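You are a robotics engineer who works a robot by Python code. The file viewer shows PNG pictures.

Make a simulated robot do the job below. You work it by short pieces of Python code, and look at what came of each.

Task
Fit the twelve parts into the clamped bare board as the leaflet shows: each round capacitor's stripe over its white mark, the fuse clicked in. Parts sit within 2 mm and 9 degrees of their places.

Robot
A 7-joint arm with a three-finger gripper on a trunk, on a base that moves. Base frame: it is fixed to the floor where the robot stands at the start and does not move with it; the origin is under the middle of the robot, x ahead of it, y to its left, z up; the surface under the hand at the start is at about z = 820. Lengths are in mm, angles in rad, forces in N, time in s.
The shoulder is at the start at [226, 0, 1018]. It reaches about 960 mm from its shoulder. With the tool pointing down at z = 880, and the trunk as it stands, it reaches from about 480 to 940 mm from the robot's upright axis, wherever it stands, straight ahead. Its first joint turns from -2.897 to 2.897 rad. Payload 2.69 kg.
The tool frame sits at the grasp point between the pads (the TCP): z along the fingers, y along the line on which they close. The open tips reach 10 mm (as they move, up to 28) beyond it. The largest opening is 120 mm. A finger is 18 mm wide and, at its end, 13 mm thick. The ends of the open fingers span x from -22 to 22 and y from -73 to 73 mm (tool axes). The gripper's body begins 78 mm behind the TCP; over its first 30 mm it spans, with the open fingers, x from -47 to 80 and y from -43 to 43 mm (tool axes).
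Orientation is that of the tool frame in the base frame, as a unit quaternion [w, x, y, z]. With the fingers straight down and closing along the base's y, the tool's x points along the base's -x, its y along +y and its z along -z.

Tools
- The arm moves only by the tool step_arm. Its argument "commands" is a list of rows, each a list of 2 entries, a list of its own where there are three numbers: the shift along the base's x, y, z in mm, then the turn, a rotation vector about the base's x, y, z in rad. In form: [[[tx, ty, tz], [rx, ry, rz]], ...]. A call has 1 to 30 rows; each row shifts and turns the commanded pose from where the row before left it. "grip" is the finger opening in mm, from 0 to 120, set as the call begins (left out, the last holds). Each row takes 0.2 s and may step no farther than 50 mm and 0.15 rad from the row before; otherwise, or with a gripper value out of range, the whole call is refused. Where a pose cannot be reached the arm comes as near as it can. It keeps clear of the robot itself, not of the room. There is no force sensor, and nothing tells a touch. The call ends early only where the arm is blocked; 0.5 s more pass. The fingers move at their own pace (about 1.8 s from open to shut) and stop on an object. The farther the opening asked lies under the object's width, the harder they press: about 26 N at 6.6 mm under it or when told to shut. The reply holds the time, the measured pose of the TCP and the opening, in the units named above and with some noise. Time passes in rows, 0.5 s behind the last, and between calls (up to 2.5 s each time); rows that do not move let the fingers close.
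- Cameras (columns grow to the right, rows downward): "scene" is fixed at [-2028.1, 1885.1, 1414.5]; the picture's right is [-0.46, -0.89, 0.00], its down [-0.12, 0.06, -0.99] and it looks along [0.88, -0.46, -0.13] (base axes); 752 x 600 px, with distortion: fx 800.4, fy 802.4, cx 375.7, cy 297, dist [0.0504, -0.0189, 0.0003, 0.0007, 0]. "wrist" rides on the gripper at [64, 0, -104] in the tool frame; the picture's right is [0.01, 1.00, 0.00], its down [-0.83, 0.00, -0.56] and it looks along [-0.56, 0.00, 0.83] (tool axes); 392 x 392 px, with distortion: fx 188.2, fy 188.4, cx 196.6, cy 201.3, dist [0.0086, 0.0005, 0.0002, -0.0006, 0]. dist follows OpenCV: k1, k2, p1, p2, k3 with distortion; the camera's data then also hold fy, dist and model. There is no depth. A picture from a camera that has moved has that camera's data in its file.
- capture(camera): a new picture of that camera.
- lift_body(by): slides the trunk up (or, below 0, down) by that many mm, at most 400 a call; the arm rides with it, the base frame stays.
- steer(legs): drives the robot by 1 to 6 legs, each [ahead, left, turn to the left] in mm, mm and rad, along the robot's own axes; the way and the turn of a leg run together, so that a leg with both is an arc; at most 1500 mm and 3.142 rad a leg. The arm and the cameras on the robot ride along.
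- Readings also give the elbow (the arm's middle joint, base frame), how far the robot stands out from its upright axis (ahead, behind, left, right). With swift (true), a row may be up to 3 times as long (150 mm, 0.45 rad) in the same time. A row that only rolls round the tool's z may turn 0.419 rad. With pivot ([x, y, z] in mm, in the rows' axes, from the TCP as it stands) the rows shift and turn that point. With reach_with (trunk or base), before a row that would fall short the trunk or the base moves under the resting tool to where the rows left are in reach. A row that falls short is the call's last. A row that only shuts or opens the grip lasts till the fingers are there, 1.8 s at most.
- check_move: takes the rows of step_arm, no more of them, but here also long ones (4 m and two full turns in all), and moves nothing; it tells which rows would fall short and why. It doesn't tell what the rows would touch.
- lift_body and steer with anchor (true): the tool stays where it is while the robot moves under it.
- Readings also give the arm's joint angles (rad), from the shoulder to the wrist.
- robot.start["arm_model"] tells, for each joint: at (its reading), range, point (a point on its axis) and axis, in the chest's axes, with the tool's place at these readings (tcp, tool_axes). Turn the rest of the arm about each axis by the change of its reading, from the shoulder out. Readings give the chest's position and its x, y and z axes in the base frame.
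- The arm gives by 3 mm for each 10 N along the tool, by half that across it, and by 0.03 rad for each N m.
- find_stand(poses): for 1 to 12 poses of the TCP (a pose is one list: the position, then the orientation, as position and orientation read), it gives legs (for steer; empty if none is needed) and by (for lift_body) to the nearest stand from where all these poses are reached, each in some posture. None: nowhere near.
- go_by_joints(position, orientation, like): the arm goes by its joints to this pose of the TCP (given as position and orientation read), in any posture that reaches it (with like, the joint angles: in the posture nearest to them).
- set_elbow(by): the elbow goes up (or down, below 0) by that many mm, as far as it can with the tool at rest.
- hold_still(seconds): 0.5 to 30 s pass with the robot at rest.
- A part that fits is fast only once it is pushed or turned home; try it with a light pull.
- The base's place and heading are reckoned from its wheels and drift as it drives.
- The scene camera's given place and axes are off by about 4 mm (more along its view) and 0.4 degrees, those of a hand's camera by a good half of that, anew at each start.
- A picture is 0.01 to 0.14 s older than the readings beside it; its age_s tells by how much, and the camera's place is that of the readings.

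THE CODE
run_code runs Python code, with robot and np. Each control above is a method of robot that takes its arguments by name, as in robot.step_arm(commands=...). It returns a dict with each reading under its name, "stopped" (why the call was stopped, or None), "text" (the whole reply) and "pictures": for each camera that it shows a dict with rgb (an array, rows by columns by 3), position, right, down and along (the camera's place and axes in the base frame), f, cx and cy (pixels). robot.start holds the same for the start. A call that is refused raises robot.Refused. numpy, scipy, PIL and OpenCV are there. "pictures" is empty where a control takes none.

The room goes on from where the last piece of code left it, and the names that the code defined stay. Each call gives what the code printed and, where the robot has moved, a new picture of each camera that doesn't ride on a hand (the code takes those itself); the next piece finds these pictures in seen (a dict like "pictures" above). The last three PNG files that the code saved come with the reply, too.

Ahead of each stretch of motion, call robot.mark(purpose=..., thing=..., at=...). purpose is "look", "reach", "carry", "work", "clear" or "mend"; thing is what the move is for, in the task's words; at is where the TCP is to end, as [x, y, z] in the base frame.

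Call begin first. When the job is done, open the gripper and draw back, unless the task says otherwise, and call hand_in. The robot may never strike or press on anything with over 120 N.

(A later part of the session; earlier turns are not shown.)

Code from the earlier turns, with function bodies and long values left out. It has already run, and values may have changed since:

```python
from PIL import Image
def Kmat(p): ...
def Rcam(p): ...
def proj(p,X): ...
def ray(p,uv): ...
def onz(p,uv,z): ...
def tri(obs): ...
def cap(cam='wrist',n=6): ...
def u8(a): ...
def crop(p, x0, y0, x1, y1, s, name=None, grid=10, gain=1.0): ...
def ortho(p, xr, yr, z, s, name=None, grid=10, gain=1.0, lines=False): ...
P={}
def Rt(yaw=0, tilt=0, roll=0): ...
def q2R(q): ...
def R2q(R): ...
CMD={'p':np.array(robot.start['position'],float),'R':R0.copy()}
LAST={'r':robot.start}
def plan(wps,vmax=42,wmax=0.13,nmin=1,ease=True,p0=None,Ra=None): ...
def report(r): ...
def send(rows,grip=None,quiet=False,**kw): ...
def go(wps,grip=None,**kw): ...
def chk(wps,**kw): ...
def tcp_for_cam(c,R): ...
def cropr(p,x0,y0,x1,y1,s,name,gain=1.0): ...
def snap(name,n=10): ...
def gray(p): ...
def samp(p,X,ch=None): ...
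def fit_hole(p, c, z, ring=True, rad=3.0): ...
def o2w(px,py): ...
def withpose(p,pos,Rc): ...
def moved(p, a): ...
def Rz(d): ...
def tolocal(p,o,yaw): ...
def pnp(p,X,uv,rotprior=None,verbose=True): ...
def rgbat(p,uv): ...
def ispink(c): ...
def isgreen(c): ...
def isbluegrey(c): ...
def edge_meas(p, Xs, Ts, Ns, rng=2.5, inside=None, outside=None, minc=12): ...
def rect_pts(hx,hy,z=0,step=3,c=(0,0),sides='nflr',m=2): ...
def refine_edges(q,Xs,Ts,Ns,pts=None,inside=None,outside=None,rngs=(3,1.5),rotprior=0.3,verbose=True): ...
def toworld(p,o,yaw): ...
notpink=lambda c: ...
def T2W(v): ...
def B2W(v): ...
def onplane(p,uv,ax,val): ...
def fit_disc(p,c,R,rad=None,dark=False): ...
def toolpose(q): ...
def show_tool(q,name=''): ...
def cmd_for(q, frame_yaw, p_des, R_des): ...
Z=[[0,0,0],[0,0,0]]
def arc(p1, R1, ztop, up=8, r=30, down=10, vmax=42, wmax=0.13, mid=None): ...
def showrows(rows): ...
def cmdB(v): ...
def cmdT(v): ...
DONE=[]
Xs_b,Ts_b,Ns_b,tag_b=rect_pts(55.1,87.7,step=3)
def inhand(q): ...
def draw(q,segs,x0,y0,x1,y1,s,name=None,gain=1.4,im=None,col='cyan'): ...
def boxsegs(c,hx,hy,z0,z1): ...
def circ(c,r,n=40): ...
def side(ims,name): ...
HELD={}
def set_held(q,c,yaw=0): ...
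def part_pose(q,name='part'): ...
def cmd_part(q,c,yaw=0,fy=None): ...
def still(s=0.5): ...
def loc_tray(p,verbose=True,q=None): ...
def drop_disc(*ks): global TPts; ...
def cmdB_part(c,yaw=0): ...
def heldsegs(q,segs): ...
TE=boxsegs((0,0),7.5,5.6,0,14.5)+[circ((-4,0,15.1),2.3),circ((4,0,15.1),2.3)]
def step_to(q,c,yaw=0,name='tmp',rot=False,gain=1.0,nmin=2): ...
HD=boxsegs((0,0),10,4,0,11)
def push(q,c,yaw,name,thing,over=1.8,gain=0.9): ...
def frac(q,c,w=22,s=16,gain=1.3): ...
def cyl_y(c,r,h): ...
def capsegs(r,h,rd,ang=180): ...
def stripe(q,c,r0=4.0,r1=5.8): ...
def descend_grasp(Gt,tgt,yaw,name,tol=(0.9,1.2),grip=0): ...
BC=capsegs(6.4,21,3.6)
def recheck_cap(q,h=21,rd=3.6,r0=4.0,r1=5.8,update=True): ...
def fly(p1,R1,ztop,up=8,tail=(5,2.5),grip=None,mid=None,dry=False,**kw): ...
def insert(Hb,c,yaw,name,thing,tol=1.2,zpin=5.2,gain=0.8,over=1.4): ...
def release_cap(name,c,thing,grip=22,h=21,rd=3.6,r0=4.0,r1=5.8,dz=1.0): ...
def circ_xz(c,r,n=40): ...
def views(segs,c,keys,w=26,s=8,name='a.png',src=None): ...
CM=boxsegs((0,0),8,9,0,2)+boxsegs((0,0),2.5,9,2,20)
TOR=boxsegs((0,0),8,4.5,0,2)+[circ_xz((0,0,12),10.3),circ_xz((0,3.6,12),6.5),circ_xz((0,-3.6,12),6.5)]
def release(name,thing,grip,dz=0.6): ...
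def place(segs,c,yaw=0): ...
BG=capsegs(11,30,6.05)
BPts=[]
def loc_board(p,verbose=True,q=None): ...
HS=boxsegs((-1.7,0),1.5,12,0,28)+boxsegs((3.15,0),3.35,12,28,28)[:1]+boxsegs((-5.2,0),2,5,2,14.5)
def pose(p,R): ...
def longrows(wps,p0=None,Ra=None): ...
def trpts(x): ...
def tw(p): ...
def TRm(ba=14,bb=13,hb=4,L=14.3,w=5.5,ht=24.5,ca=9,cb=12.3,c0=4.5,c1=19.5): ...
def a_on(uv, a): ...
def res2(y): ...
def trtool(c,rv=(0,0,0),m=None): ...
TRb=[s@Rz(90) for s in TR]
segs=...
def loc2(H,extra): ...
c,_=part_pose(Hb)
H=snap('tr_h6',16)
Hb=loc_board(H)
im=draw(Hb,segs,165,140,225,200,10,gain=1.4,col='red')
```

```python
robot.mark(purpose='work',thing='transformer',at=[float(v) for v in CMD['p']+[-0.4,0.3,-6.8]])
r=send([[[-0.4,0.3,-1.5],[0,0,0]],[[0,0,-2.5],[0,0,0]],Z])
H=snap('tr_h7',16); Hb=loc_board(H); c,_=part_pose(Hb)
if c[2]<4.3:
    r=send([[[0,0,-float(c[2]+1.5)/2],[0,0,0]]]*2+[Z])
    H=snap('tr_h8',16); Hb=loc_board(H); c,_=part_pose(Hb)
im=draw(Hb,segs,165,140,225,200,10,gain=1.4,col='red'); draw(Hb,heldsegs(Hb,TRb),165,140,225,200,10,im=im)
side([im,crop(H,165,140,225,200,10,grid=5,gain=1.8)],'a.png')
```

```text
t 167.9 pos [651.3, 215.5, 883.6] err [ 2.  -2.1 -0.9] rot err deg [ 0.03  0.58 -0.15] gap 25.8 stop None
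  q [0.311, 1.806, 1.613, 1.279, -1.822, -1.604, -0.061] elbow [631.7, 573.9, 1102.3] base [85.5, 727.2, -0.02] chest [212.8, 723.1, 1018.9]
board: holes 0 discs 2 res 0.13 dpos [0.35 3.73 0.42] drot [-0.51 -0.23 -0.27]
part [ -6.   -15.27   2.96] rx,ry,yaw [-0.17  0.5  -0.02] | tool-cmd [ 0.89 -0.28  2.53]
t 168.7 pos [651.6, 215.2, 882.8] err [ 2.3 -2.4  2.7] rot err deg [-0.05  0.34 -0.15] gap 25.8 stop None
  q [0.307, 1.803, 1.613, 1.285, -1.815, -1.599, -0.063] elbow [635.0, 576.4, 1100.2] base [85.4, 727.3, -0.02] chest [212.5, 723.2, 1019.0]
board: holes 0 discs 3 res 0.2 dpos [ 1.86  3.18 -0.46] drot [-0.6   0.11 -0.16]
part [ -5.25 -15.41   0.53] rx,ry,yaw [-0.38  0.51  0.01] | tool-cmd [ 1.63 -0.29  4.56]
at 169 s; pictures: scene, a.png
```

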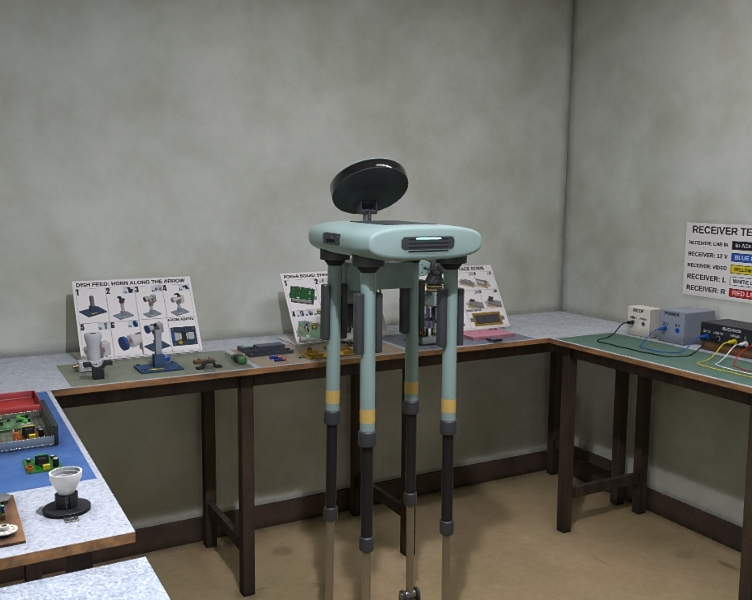

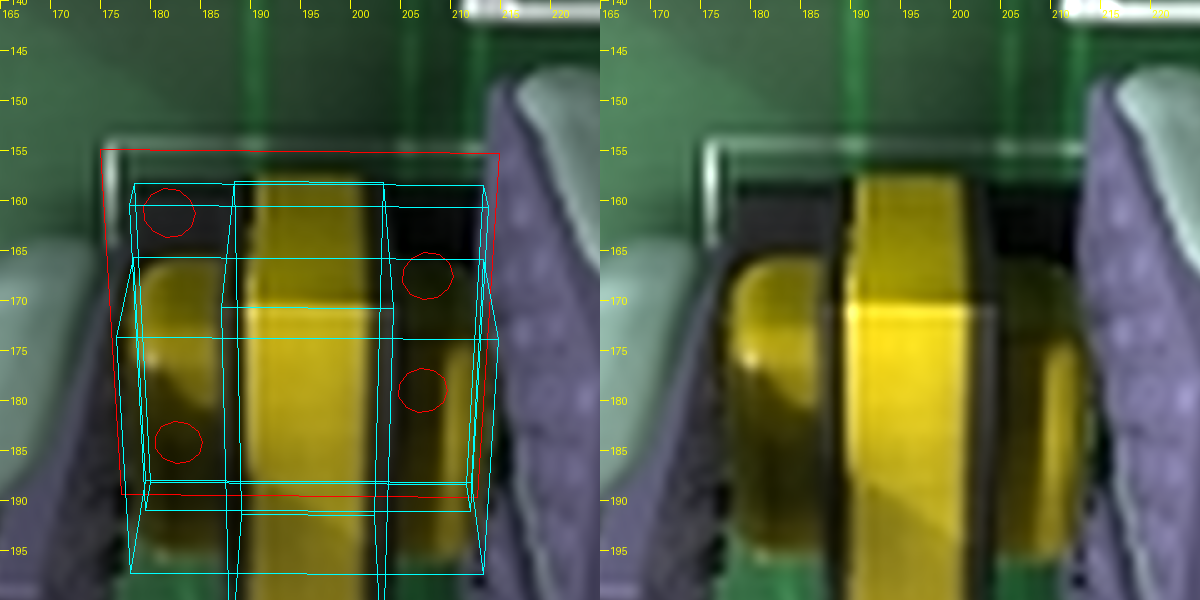

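```python
q=release('tr','transformer',35,dz=1.0)
H=P['tr_open']
im=draw(q,place(TRb,(-6,-15)),165,140,225,215,10,gain=1.4)
side([im,crop(H,165,140,225,215,10,grid=5,gain=1.8)],'a.png')
```

```text
gap 35.2
board: holes 0 discs 4 res 0.08 dpos [-0.88  1.64  0.31] drot [-0.19 -0.13  0.  ]
 tool [ -3.88 -13.44  32.16] tip [ -4.15 -13.3    4.16] rx,ry,yaw [ -0.55   0.27 -89.93]
at 170 s; pictures: scene, a.png
```

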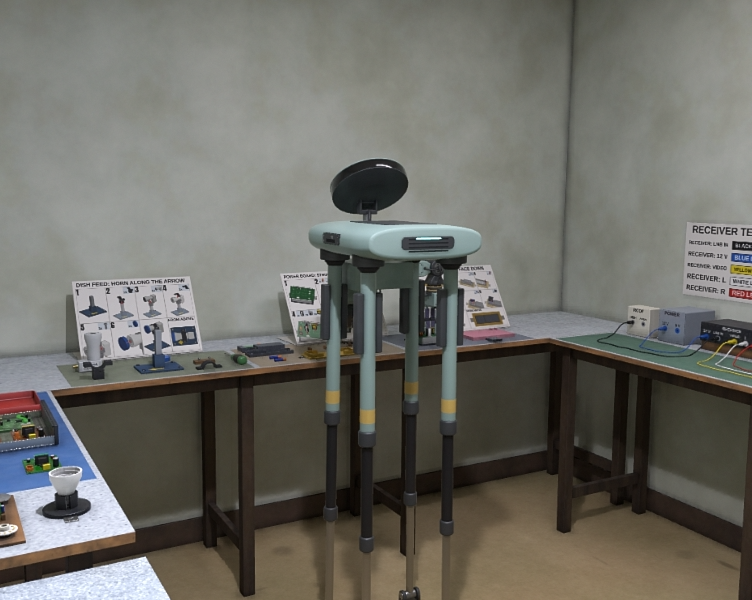

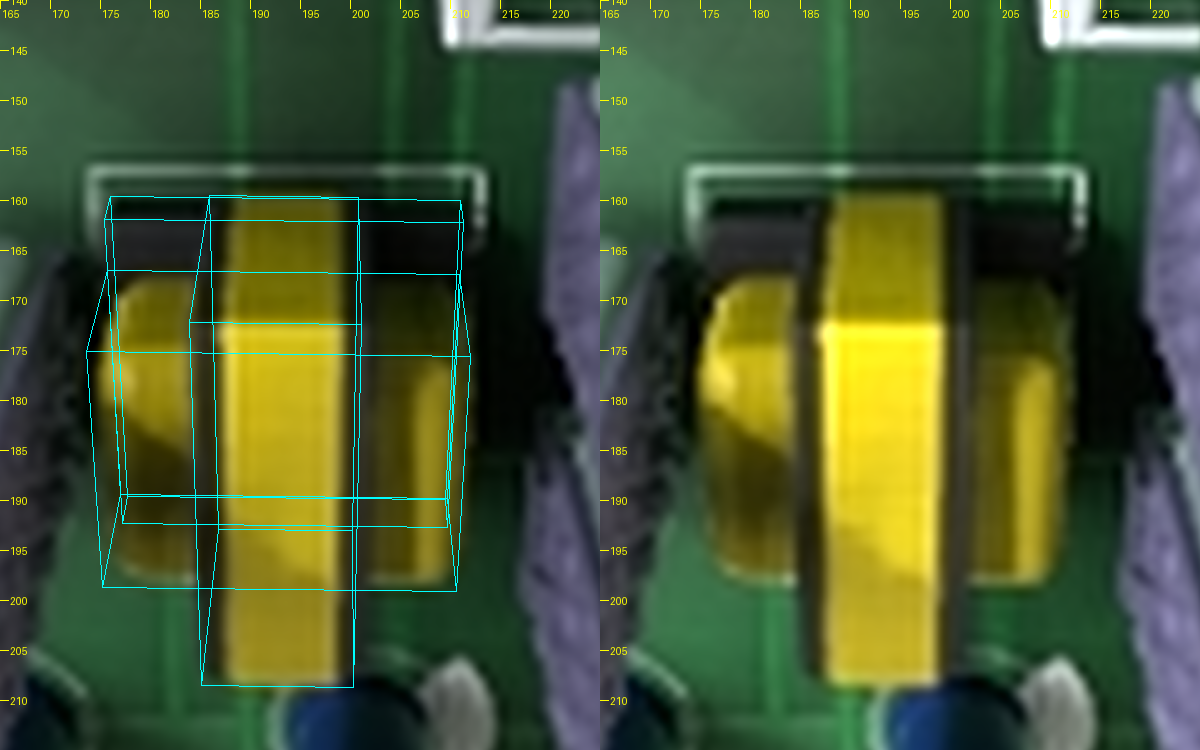

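```python
DONE.append('tr')
robot.mark(purpose='clear',thing='transformer',at=[float(x) for x in CMD['p']+[0,-14,105]])
r=send([[[0,0,8],[0,0,0]],[[0,0,26],[0,0,0]],[[0,-4,36],[0,0,0]],[[0,-7,25],[0,0,0]],[[0,-3,10],[0,0,0]]],grip=None)
H=snap('final',24); q=loc_board(H); show_tool(q); QF=q
crop(H,120,0,275,210,6,'a.png',grid=0,gain=1.3)
ortho(q,(-65,65),(-95,95),0,6,'b.png',gain=1.3)
for n in ['HS','CM','TOR','BG','BC','HD','TE','FU']:
    m=globals()[n]; a=np.vstack(m); print(n,np.round(a.min(0),1),np.round(a.max(0),1))
```

```text
t 170.9 pos [651.0, 204.0, 985.9] err [ 1.7  0.4 -0.2] rot err deg [ 0.19  0.75 -0.15] gap 35.2 stop None
  q [0.398, 1.927, 1.555, 1.077, -1.897, -1.759, 0.017] elbow [607.5, 554.4, 1150.6] base [85.4, 727.3, -0.02] chest [212.8, 723.6, 1021.1]
board: holes 0 discs 4 res 0.08 dpos [-1.63  3.    0.88] drot [-0.34 -0.64 -0.1 ]
 tool [ -5.62 -25.57 138.65] tip [ -5.69 -25.45 110.65] rx,ry,yaw [ -0.15   0.25 -89.86]
HS [ -7.2 -12.    0. ] [ 6.5 12.  28. ]
CM [-8. -9.  0.] [ 8.  9. 20.]
TOR [-10.3  -4.5   0. ] [10.3  4.5 22.3]
BG [-11. -11.   0.] [11. 11. 30.]
BC [-6.4 -6.4  0. ] [ 6.4  6.4 21. ]
HD [-10.  -4.   0.] [10.  4. 11.]
TE [-7.5 -5.6  0. ] [ 7.5  5.6 15.1]
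FU [ -3.1 -16.   -3.1] [ 3.2 16.   3.1]
at 171 s; pictures: scene, a.png, b.png
```

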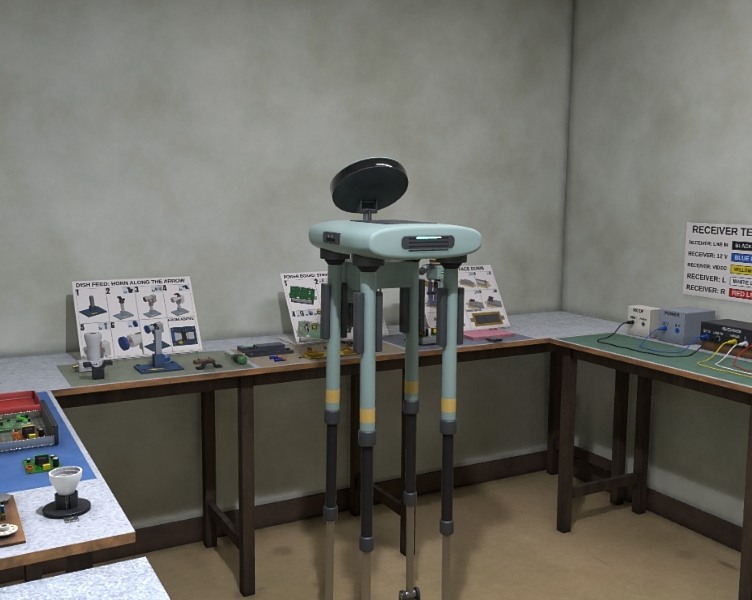

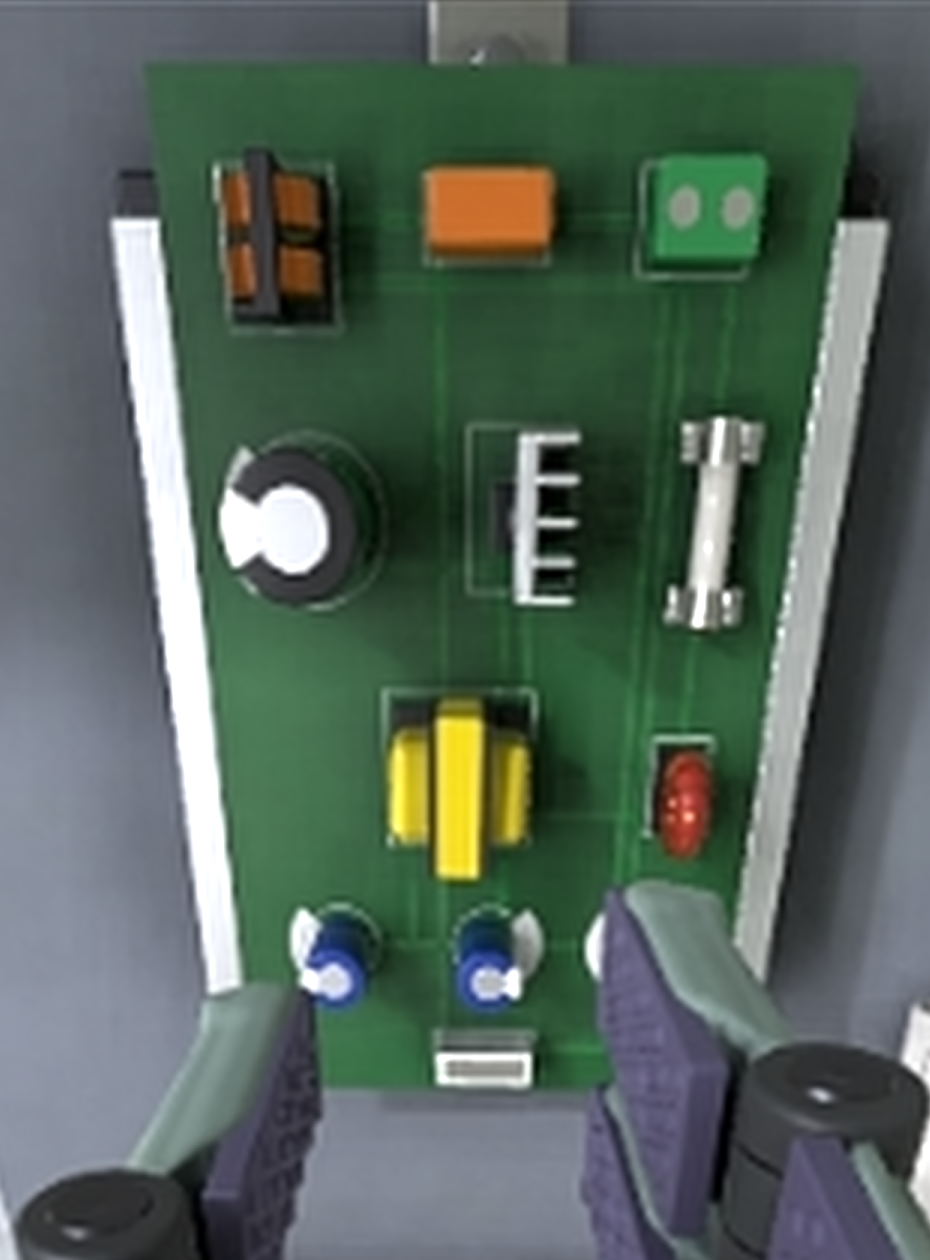

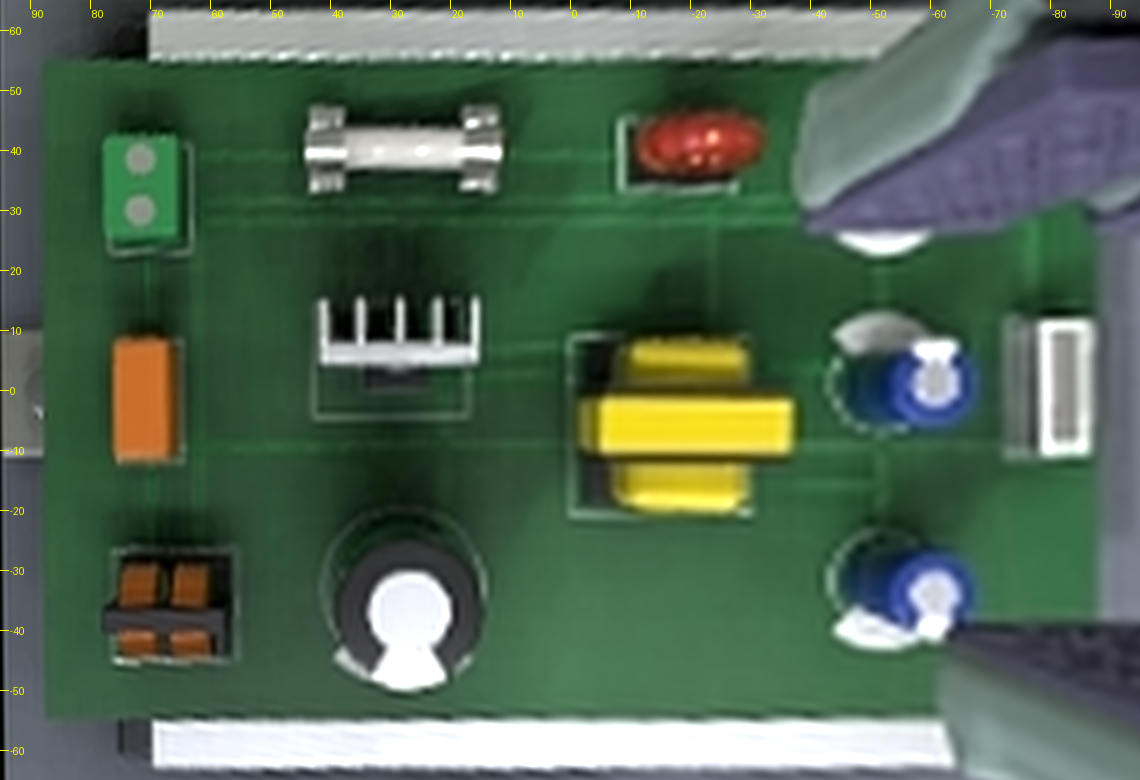

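```python
robot.mark(purpose='clear',thing='board',at=[float(x) for x in CMD['p']+[0,0,20]])
r=send([[[0,0,8],[0,0,0]],[[0,0,8],[0,0,0]],[[0,0,4],[0,0,0]]],grip=90)
H=snap('final2',24); q=loc_board(H); show_tool(q)
allsegs=place(HS,(7,30))+place(CM,(-36,66))+place(TOR,(39,-18),90)+place(BG,(-33,28))+place(BC,(34,-52))+place(BC,(1,-52))+place(BC,(-32,-52))+place(HD,(0,-77))+place(TE,(32,70))+place(TRb,(-6,-15))+boxsegs((-2,70),9.5,4.5,0,13)
im=crop(H,135,10,262,185,6.5,grid=0,gain=1.3)
im2=draw(q,allsegs,135,10,262,185,6.5,im=im.copy())
side([im,im2],'a.png')
ortho(q,(-65,65),(-95,95),0,6,'b.png',gain=1.3)
S4=cap('scene',8)
d=np.abs(S4['rgb']-P['s0']['rgb']).mean(2)
Image.fromarray(np.vstack([u8(P['s0']['rgb'][240:400,40:560]),u8(S4['rgb'][240:400,40:560])])).resize((1300,800),Image.LANCZOS).save('c.png')
```

```text
t 171.9 pos [651.0, 203.0, 1007.0] err [ 1.7 -0.6  0.9] rot err deg [ 0.04  0.26 -0.15] gap 90.2 stop None
  q [0.414, 1.948, 1.538, 1.042, -1.895, -1.791, 0.028] elbow [600.0, 547.0, 1156.4] base [85.5, 727.2, -0.02] chest [212.9, 723.5, 1021.0]
board: holes 0 discs 3 res 0.09 dpos [-1.03  4.1  -1.24] drot [-0.5  -0.58 -0.17]
 tool [ -6.41 -26.09 157.79] tip [ -6.34 -26.17 129.79] rx,ry,yaw [  0.15  -0.17 -89.98]
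at 172 s; pictures: scene, a.png, b.png, c.png
```

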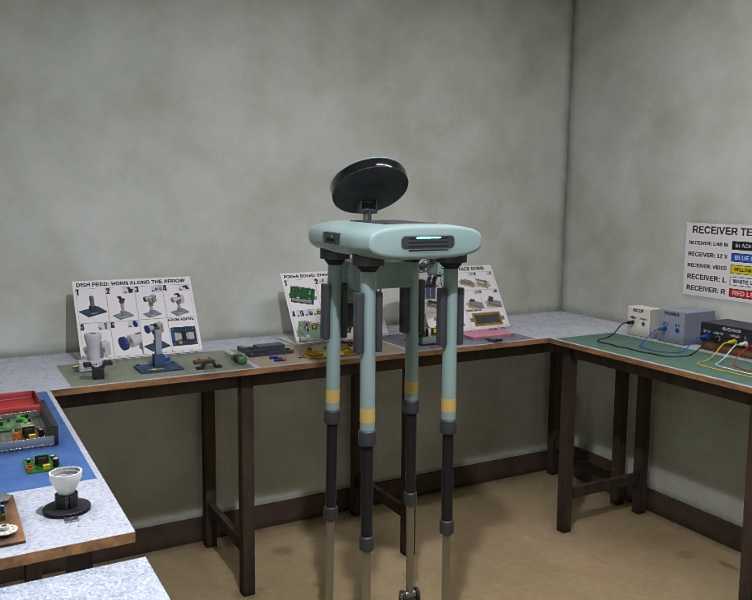

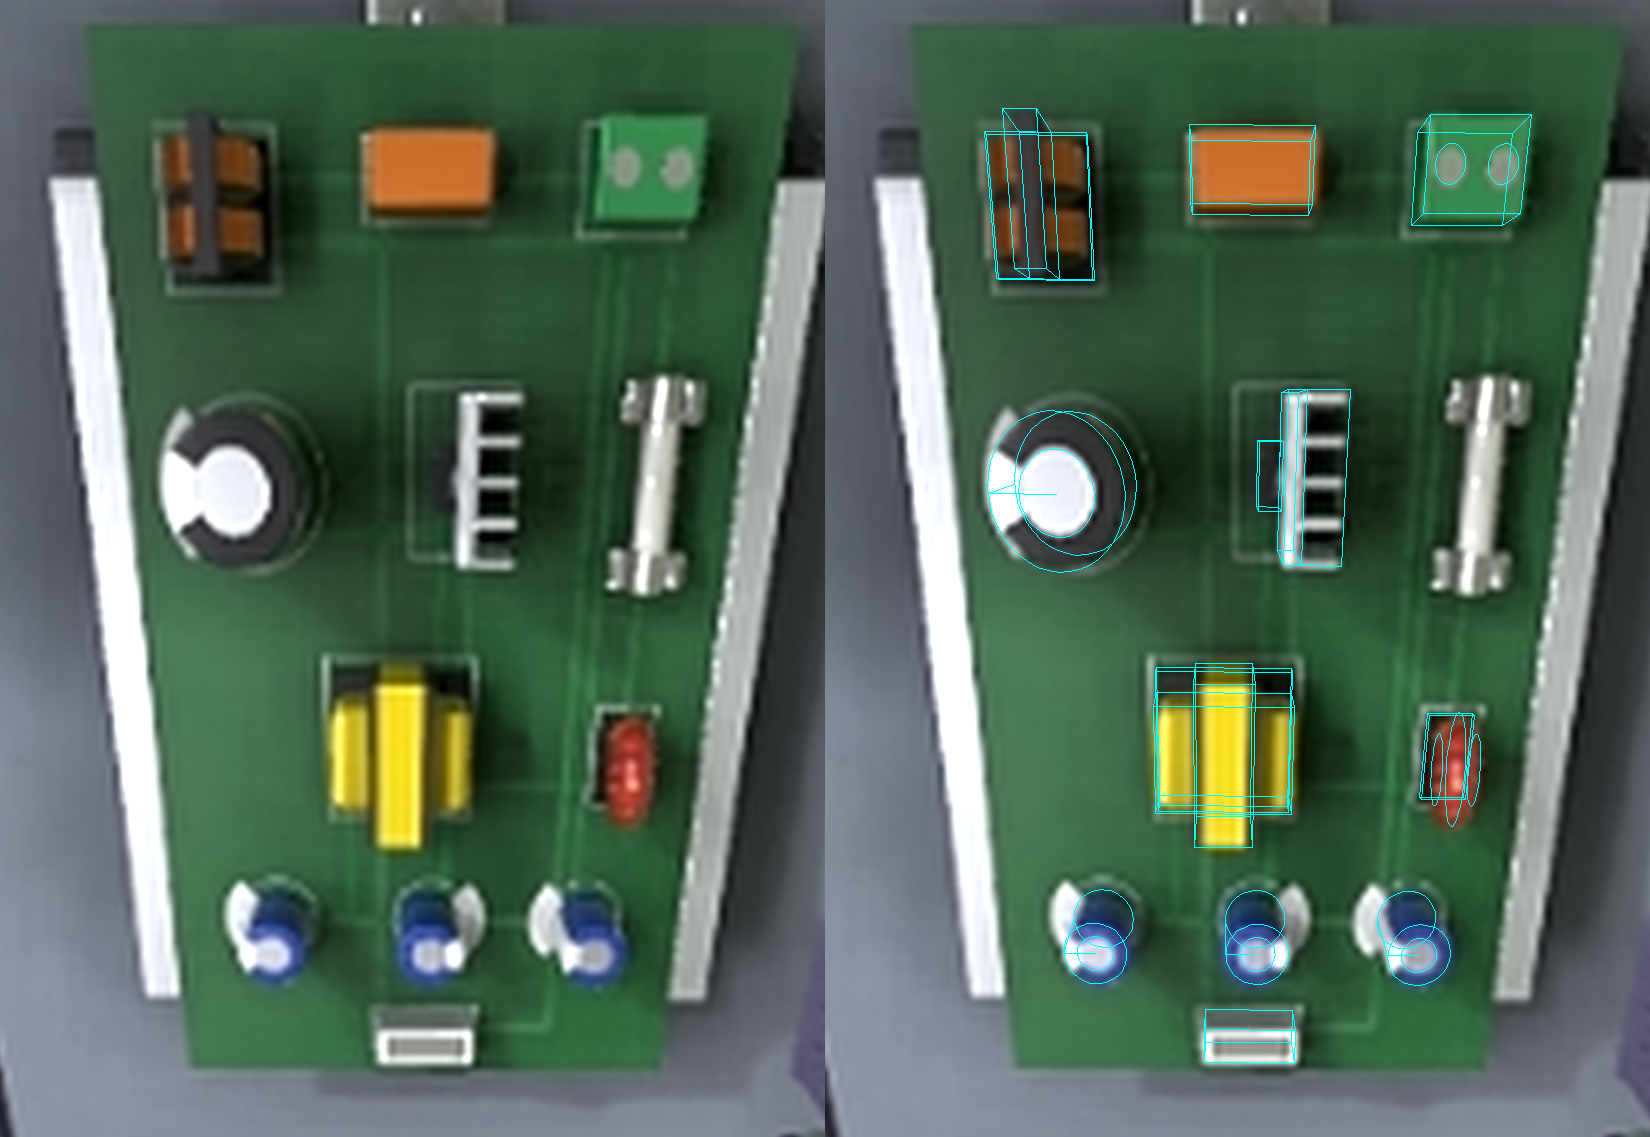

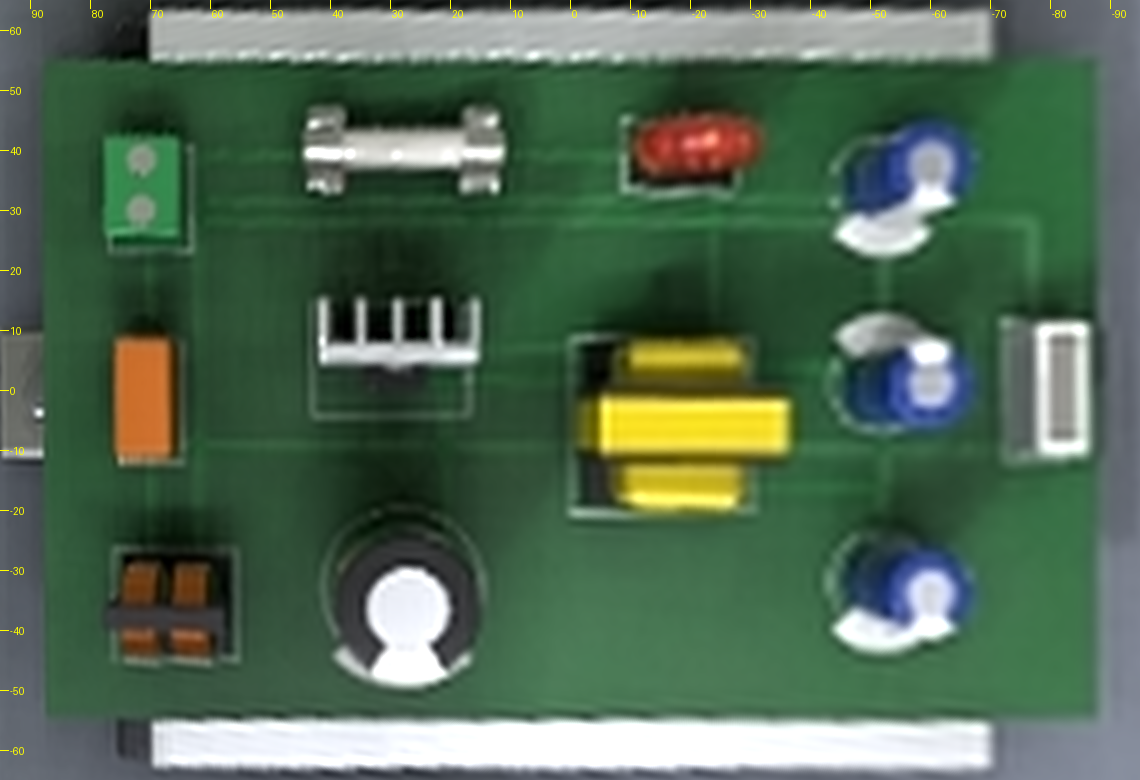

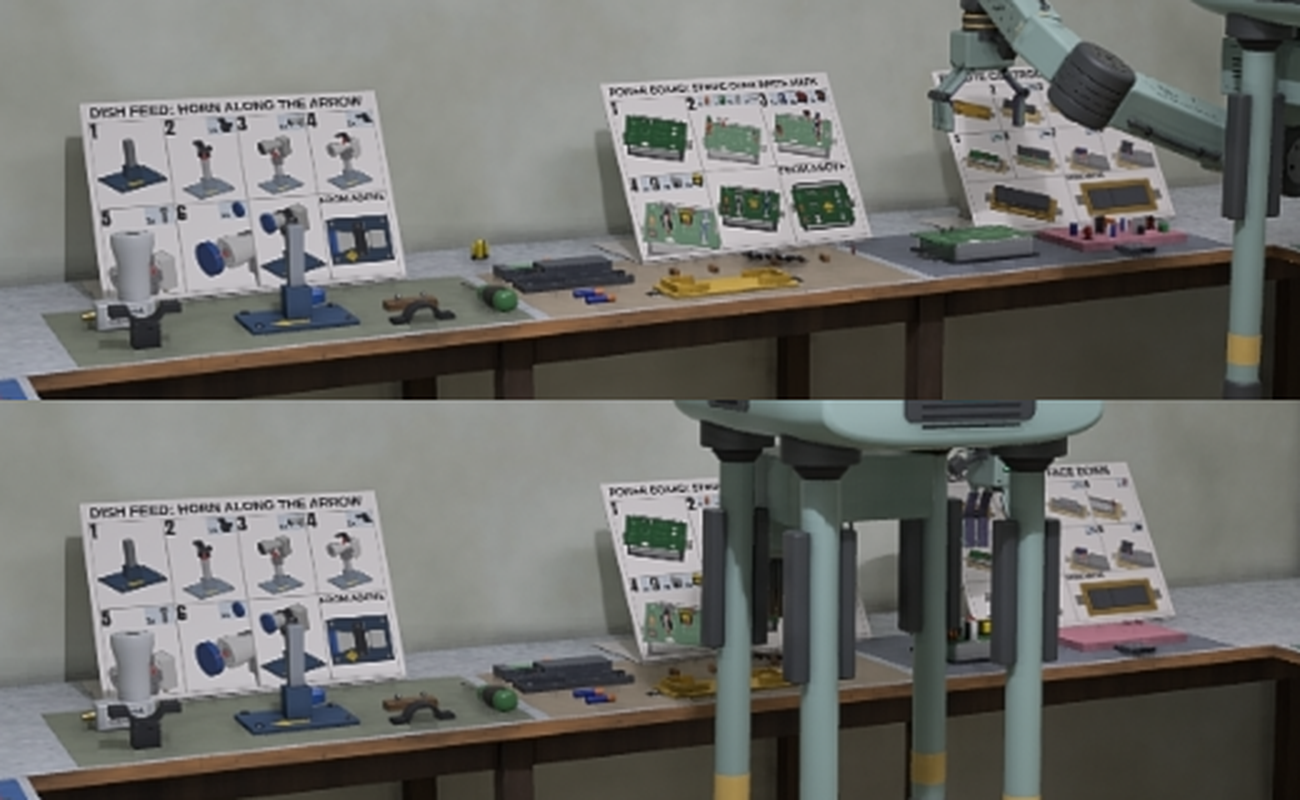

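Request:
hand_in()

```text
Handed in.
```

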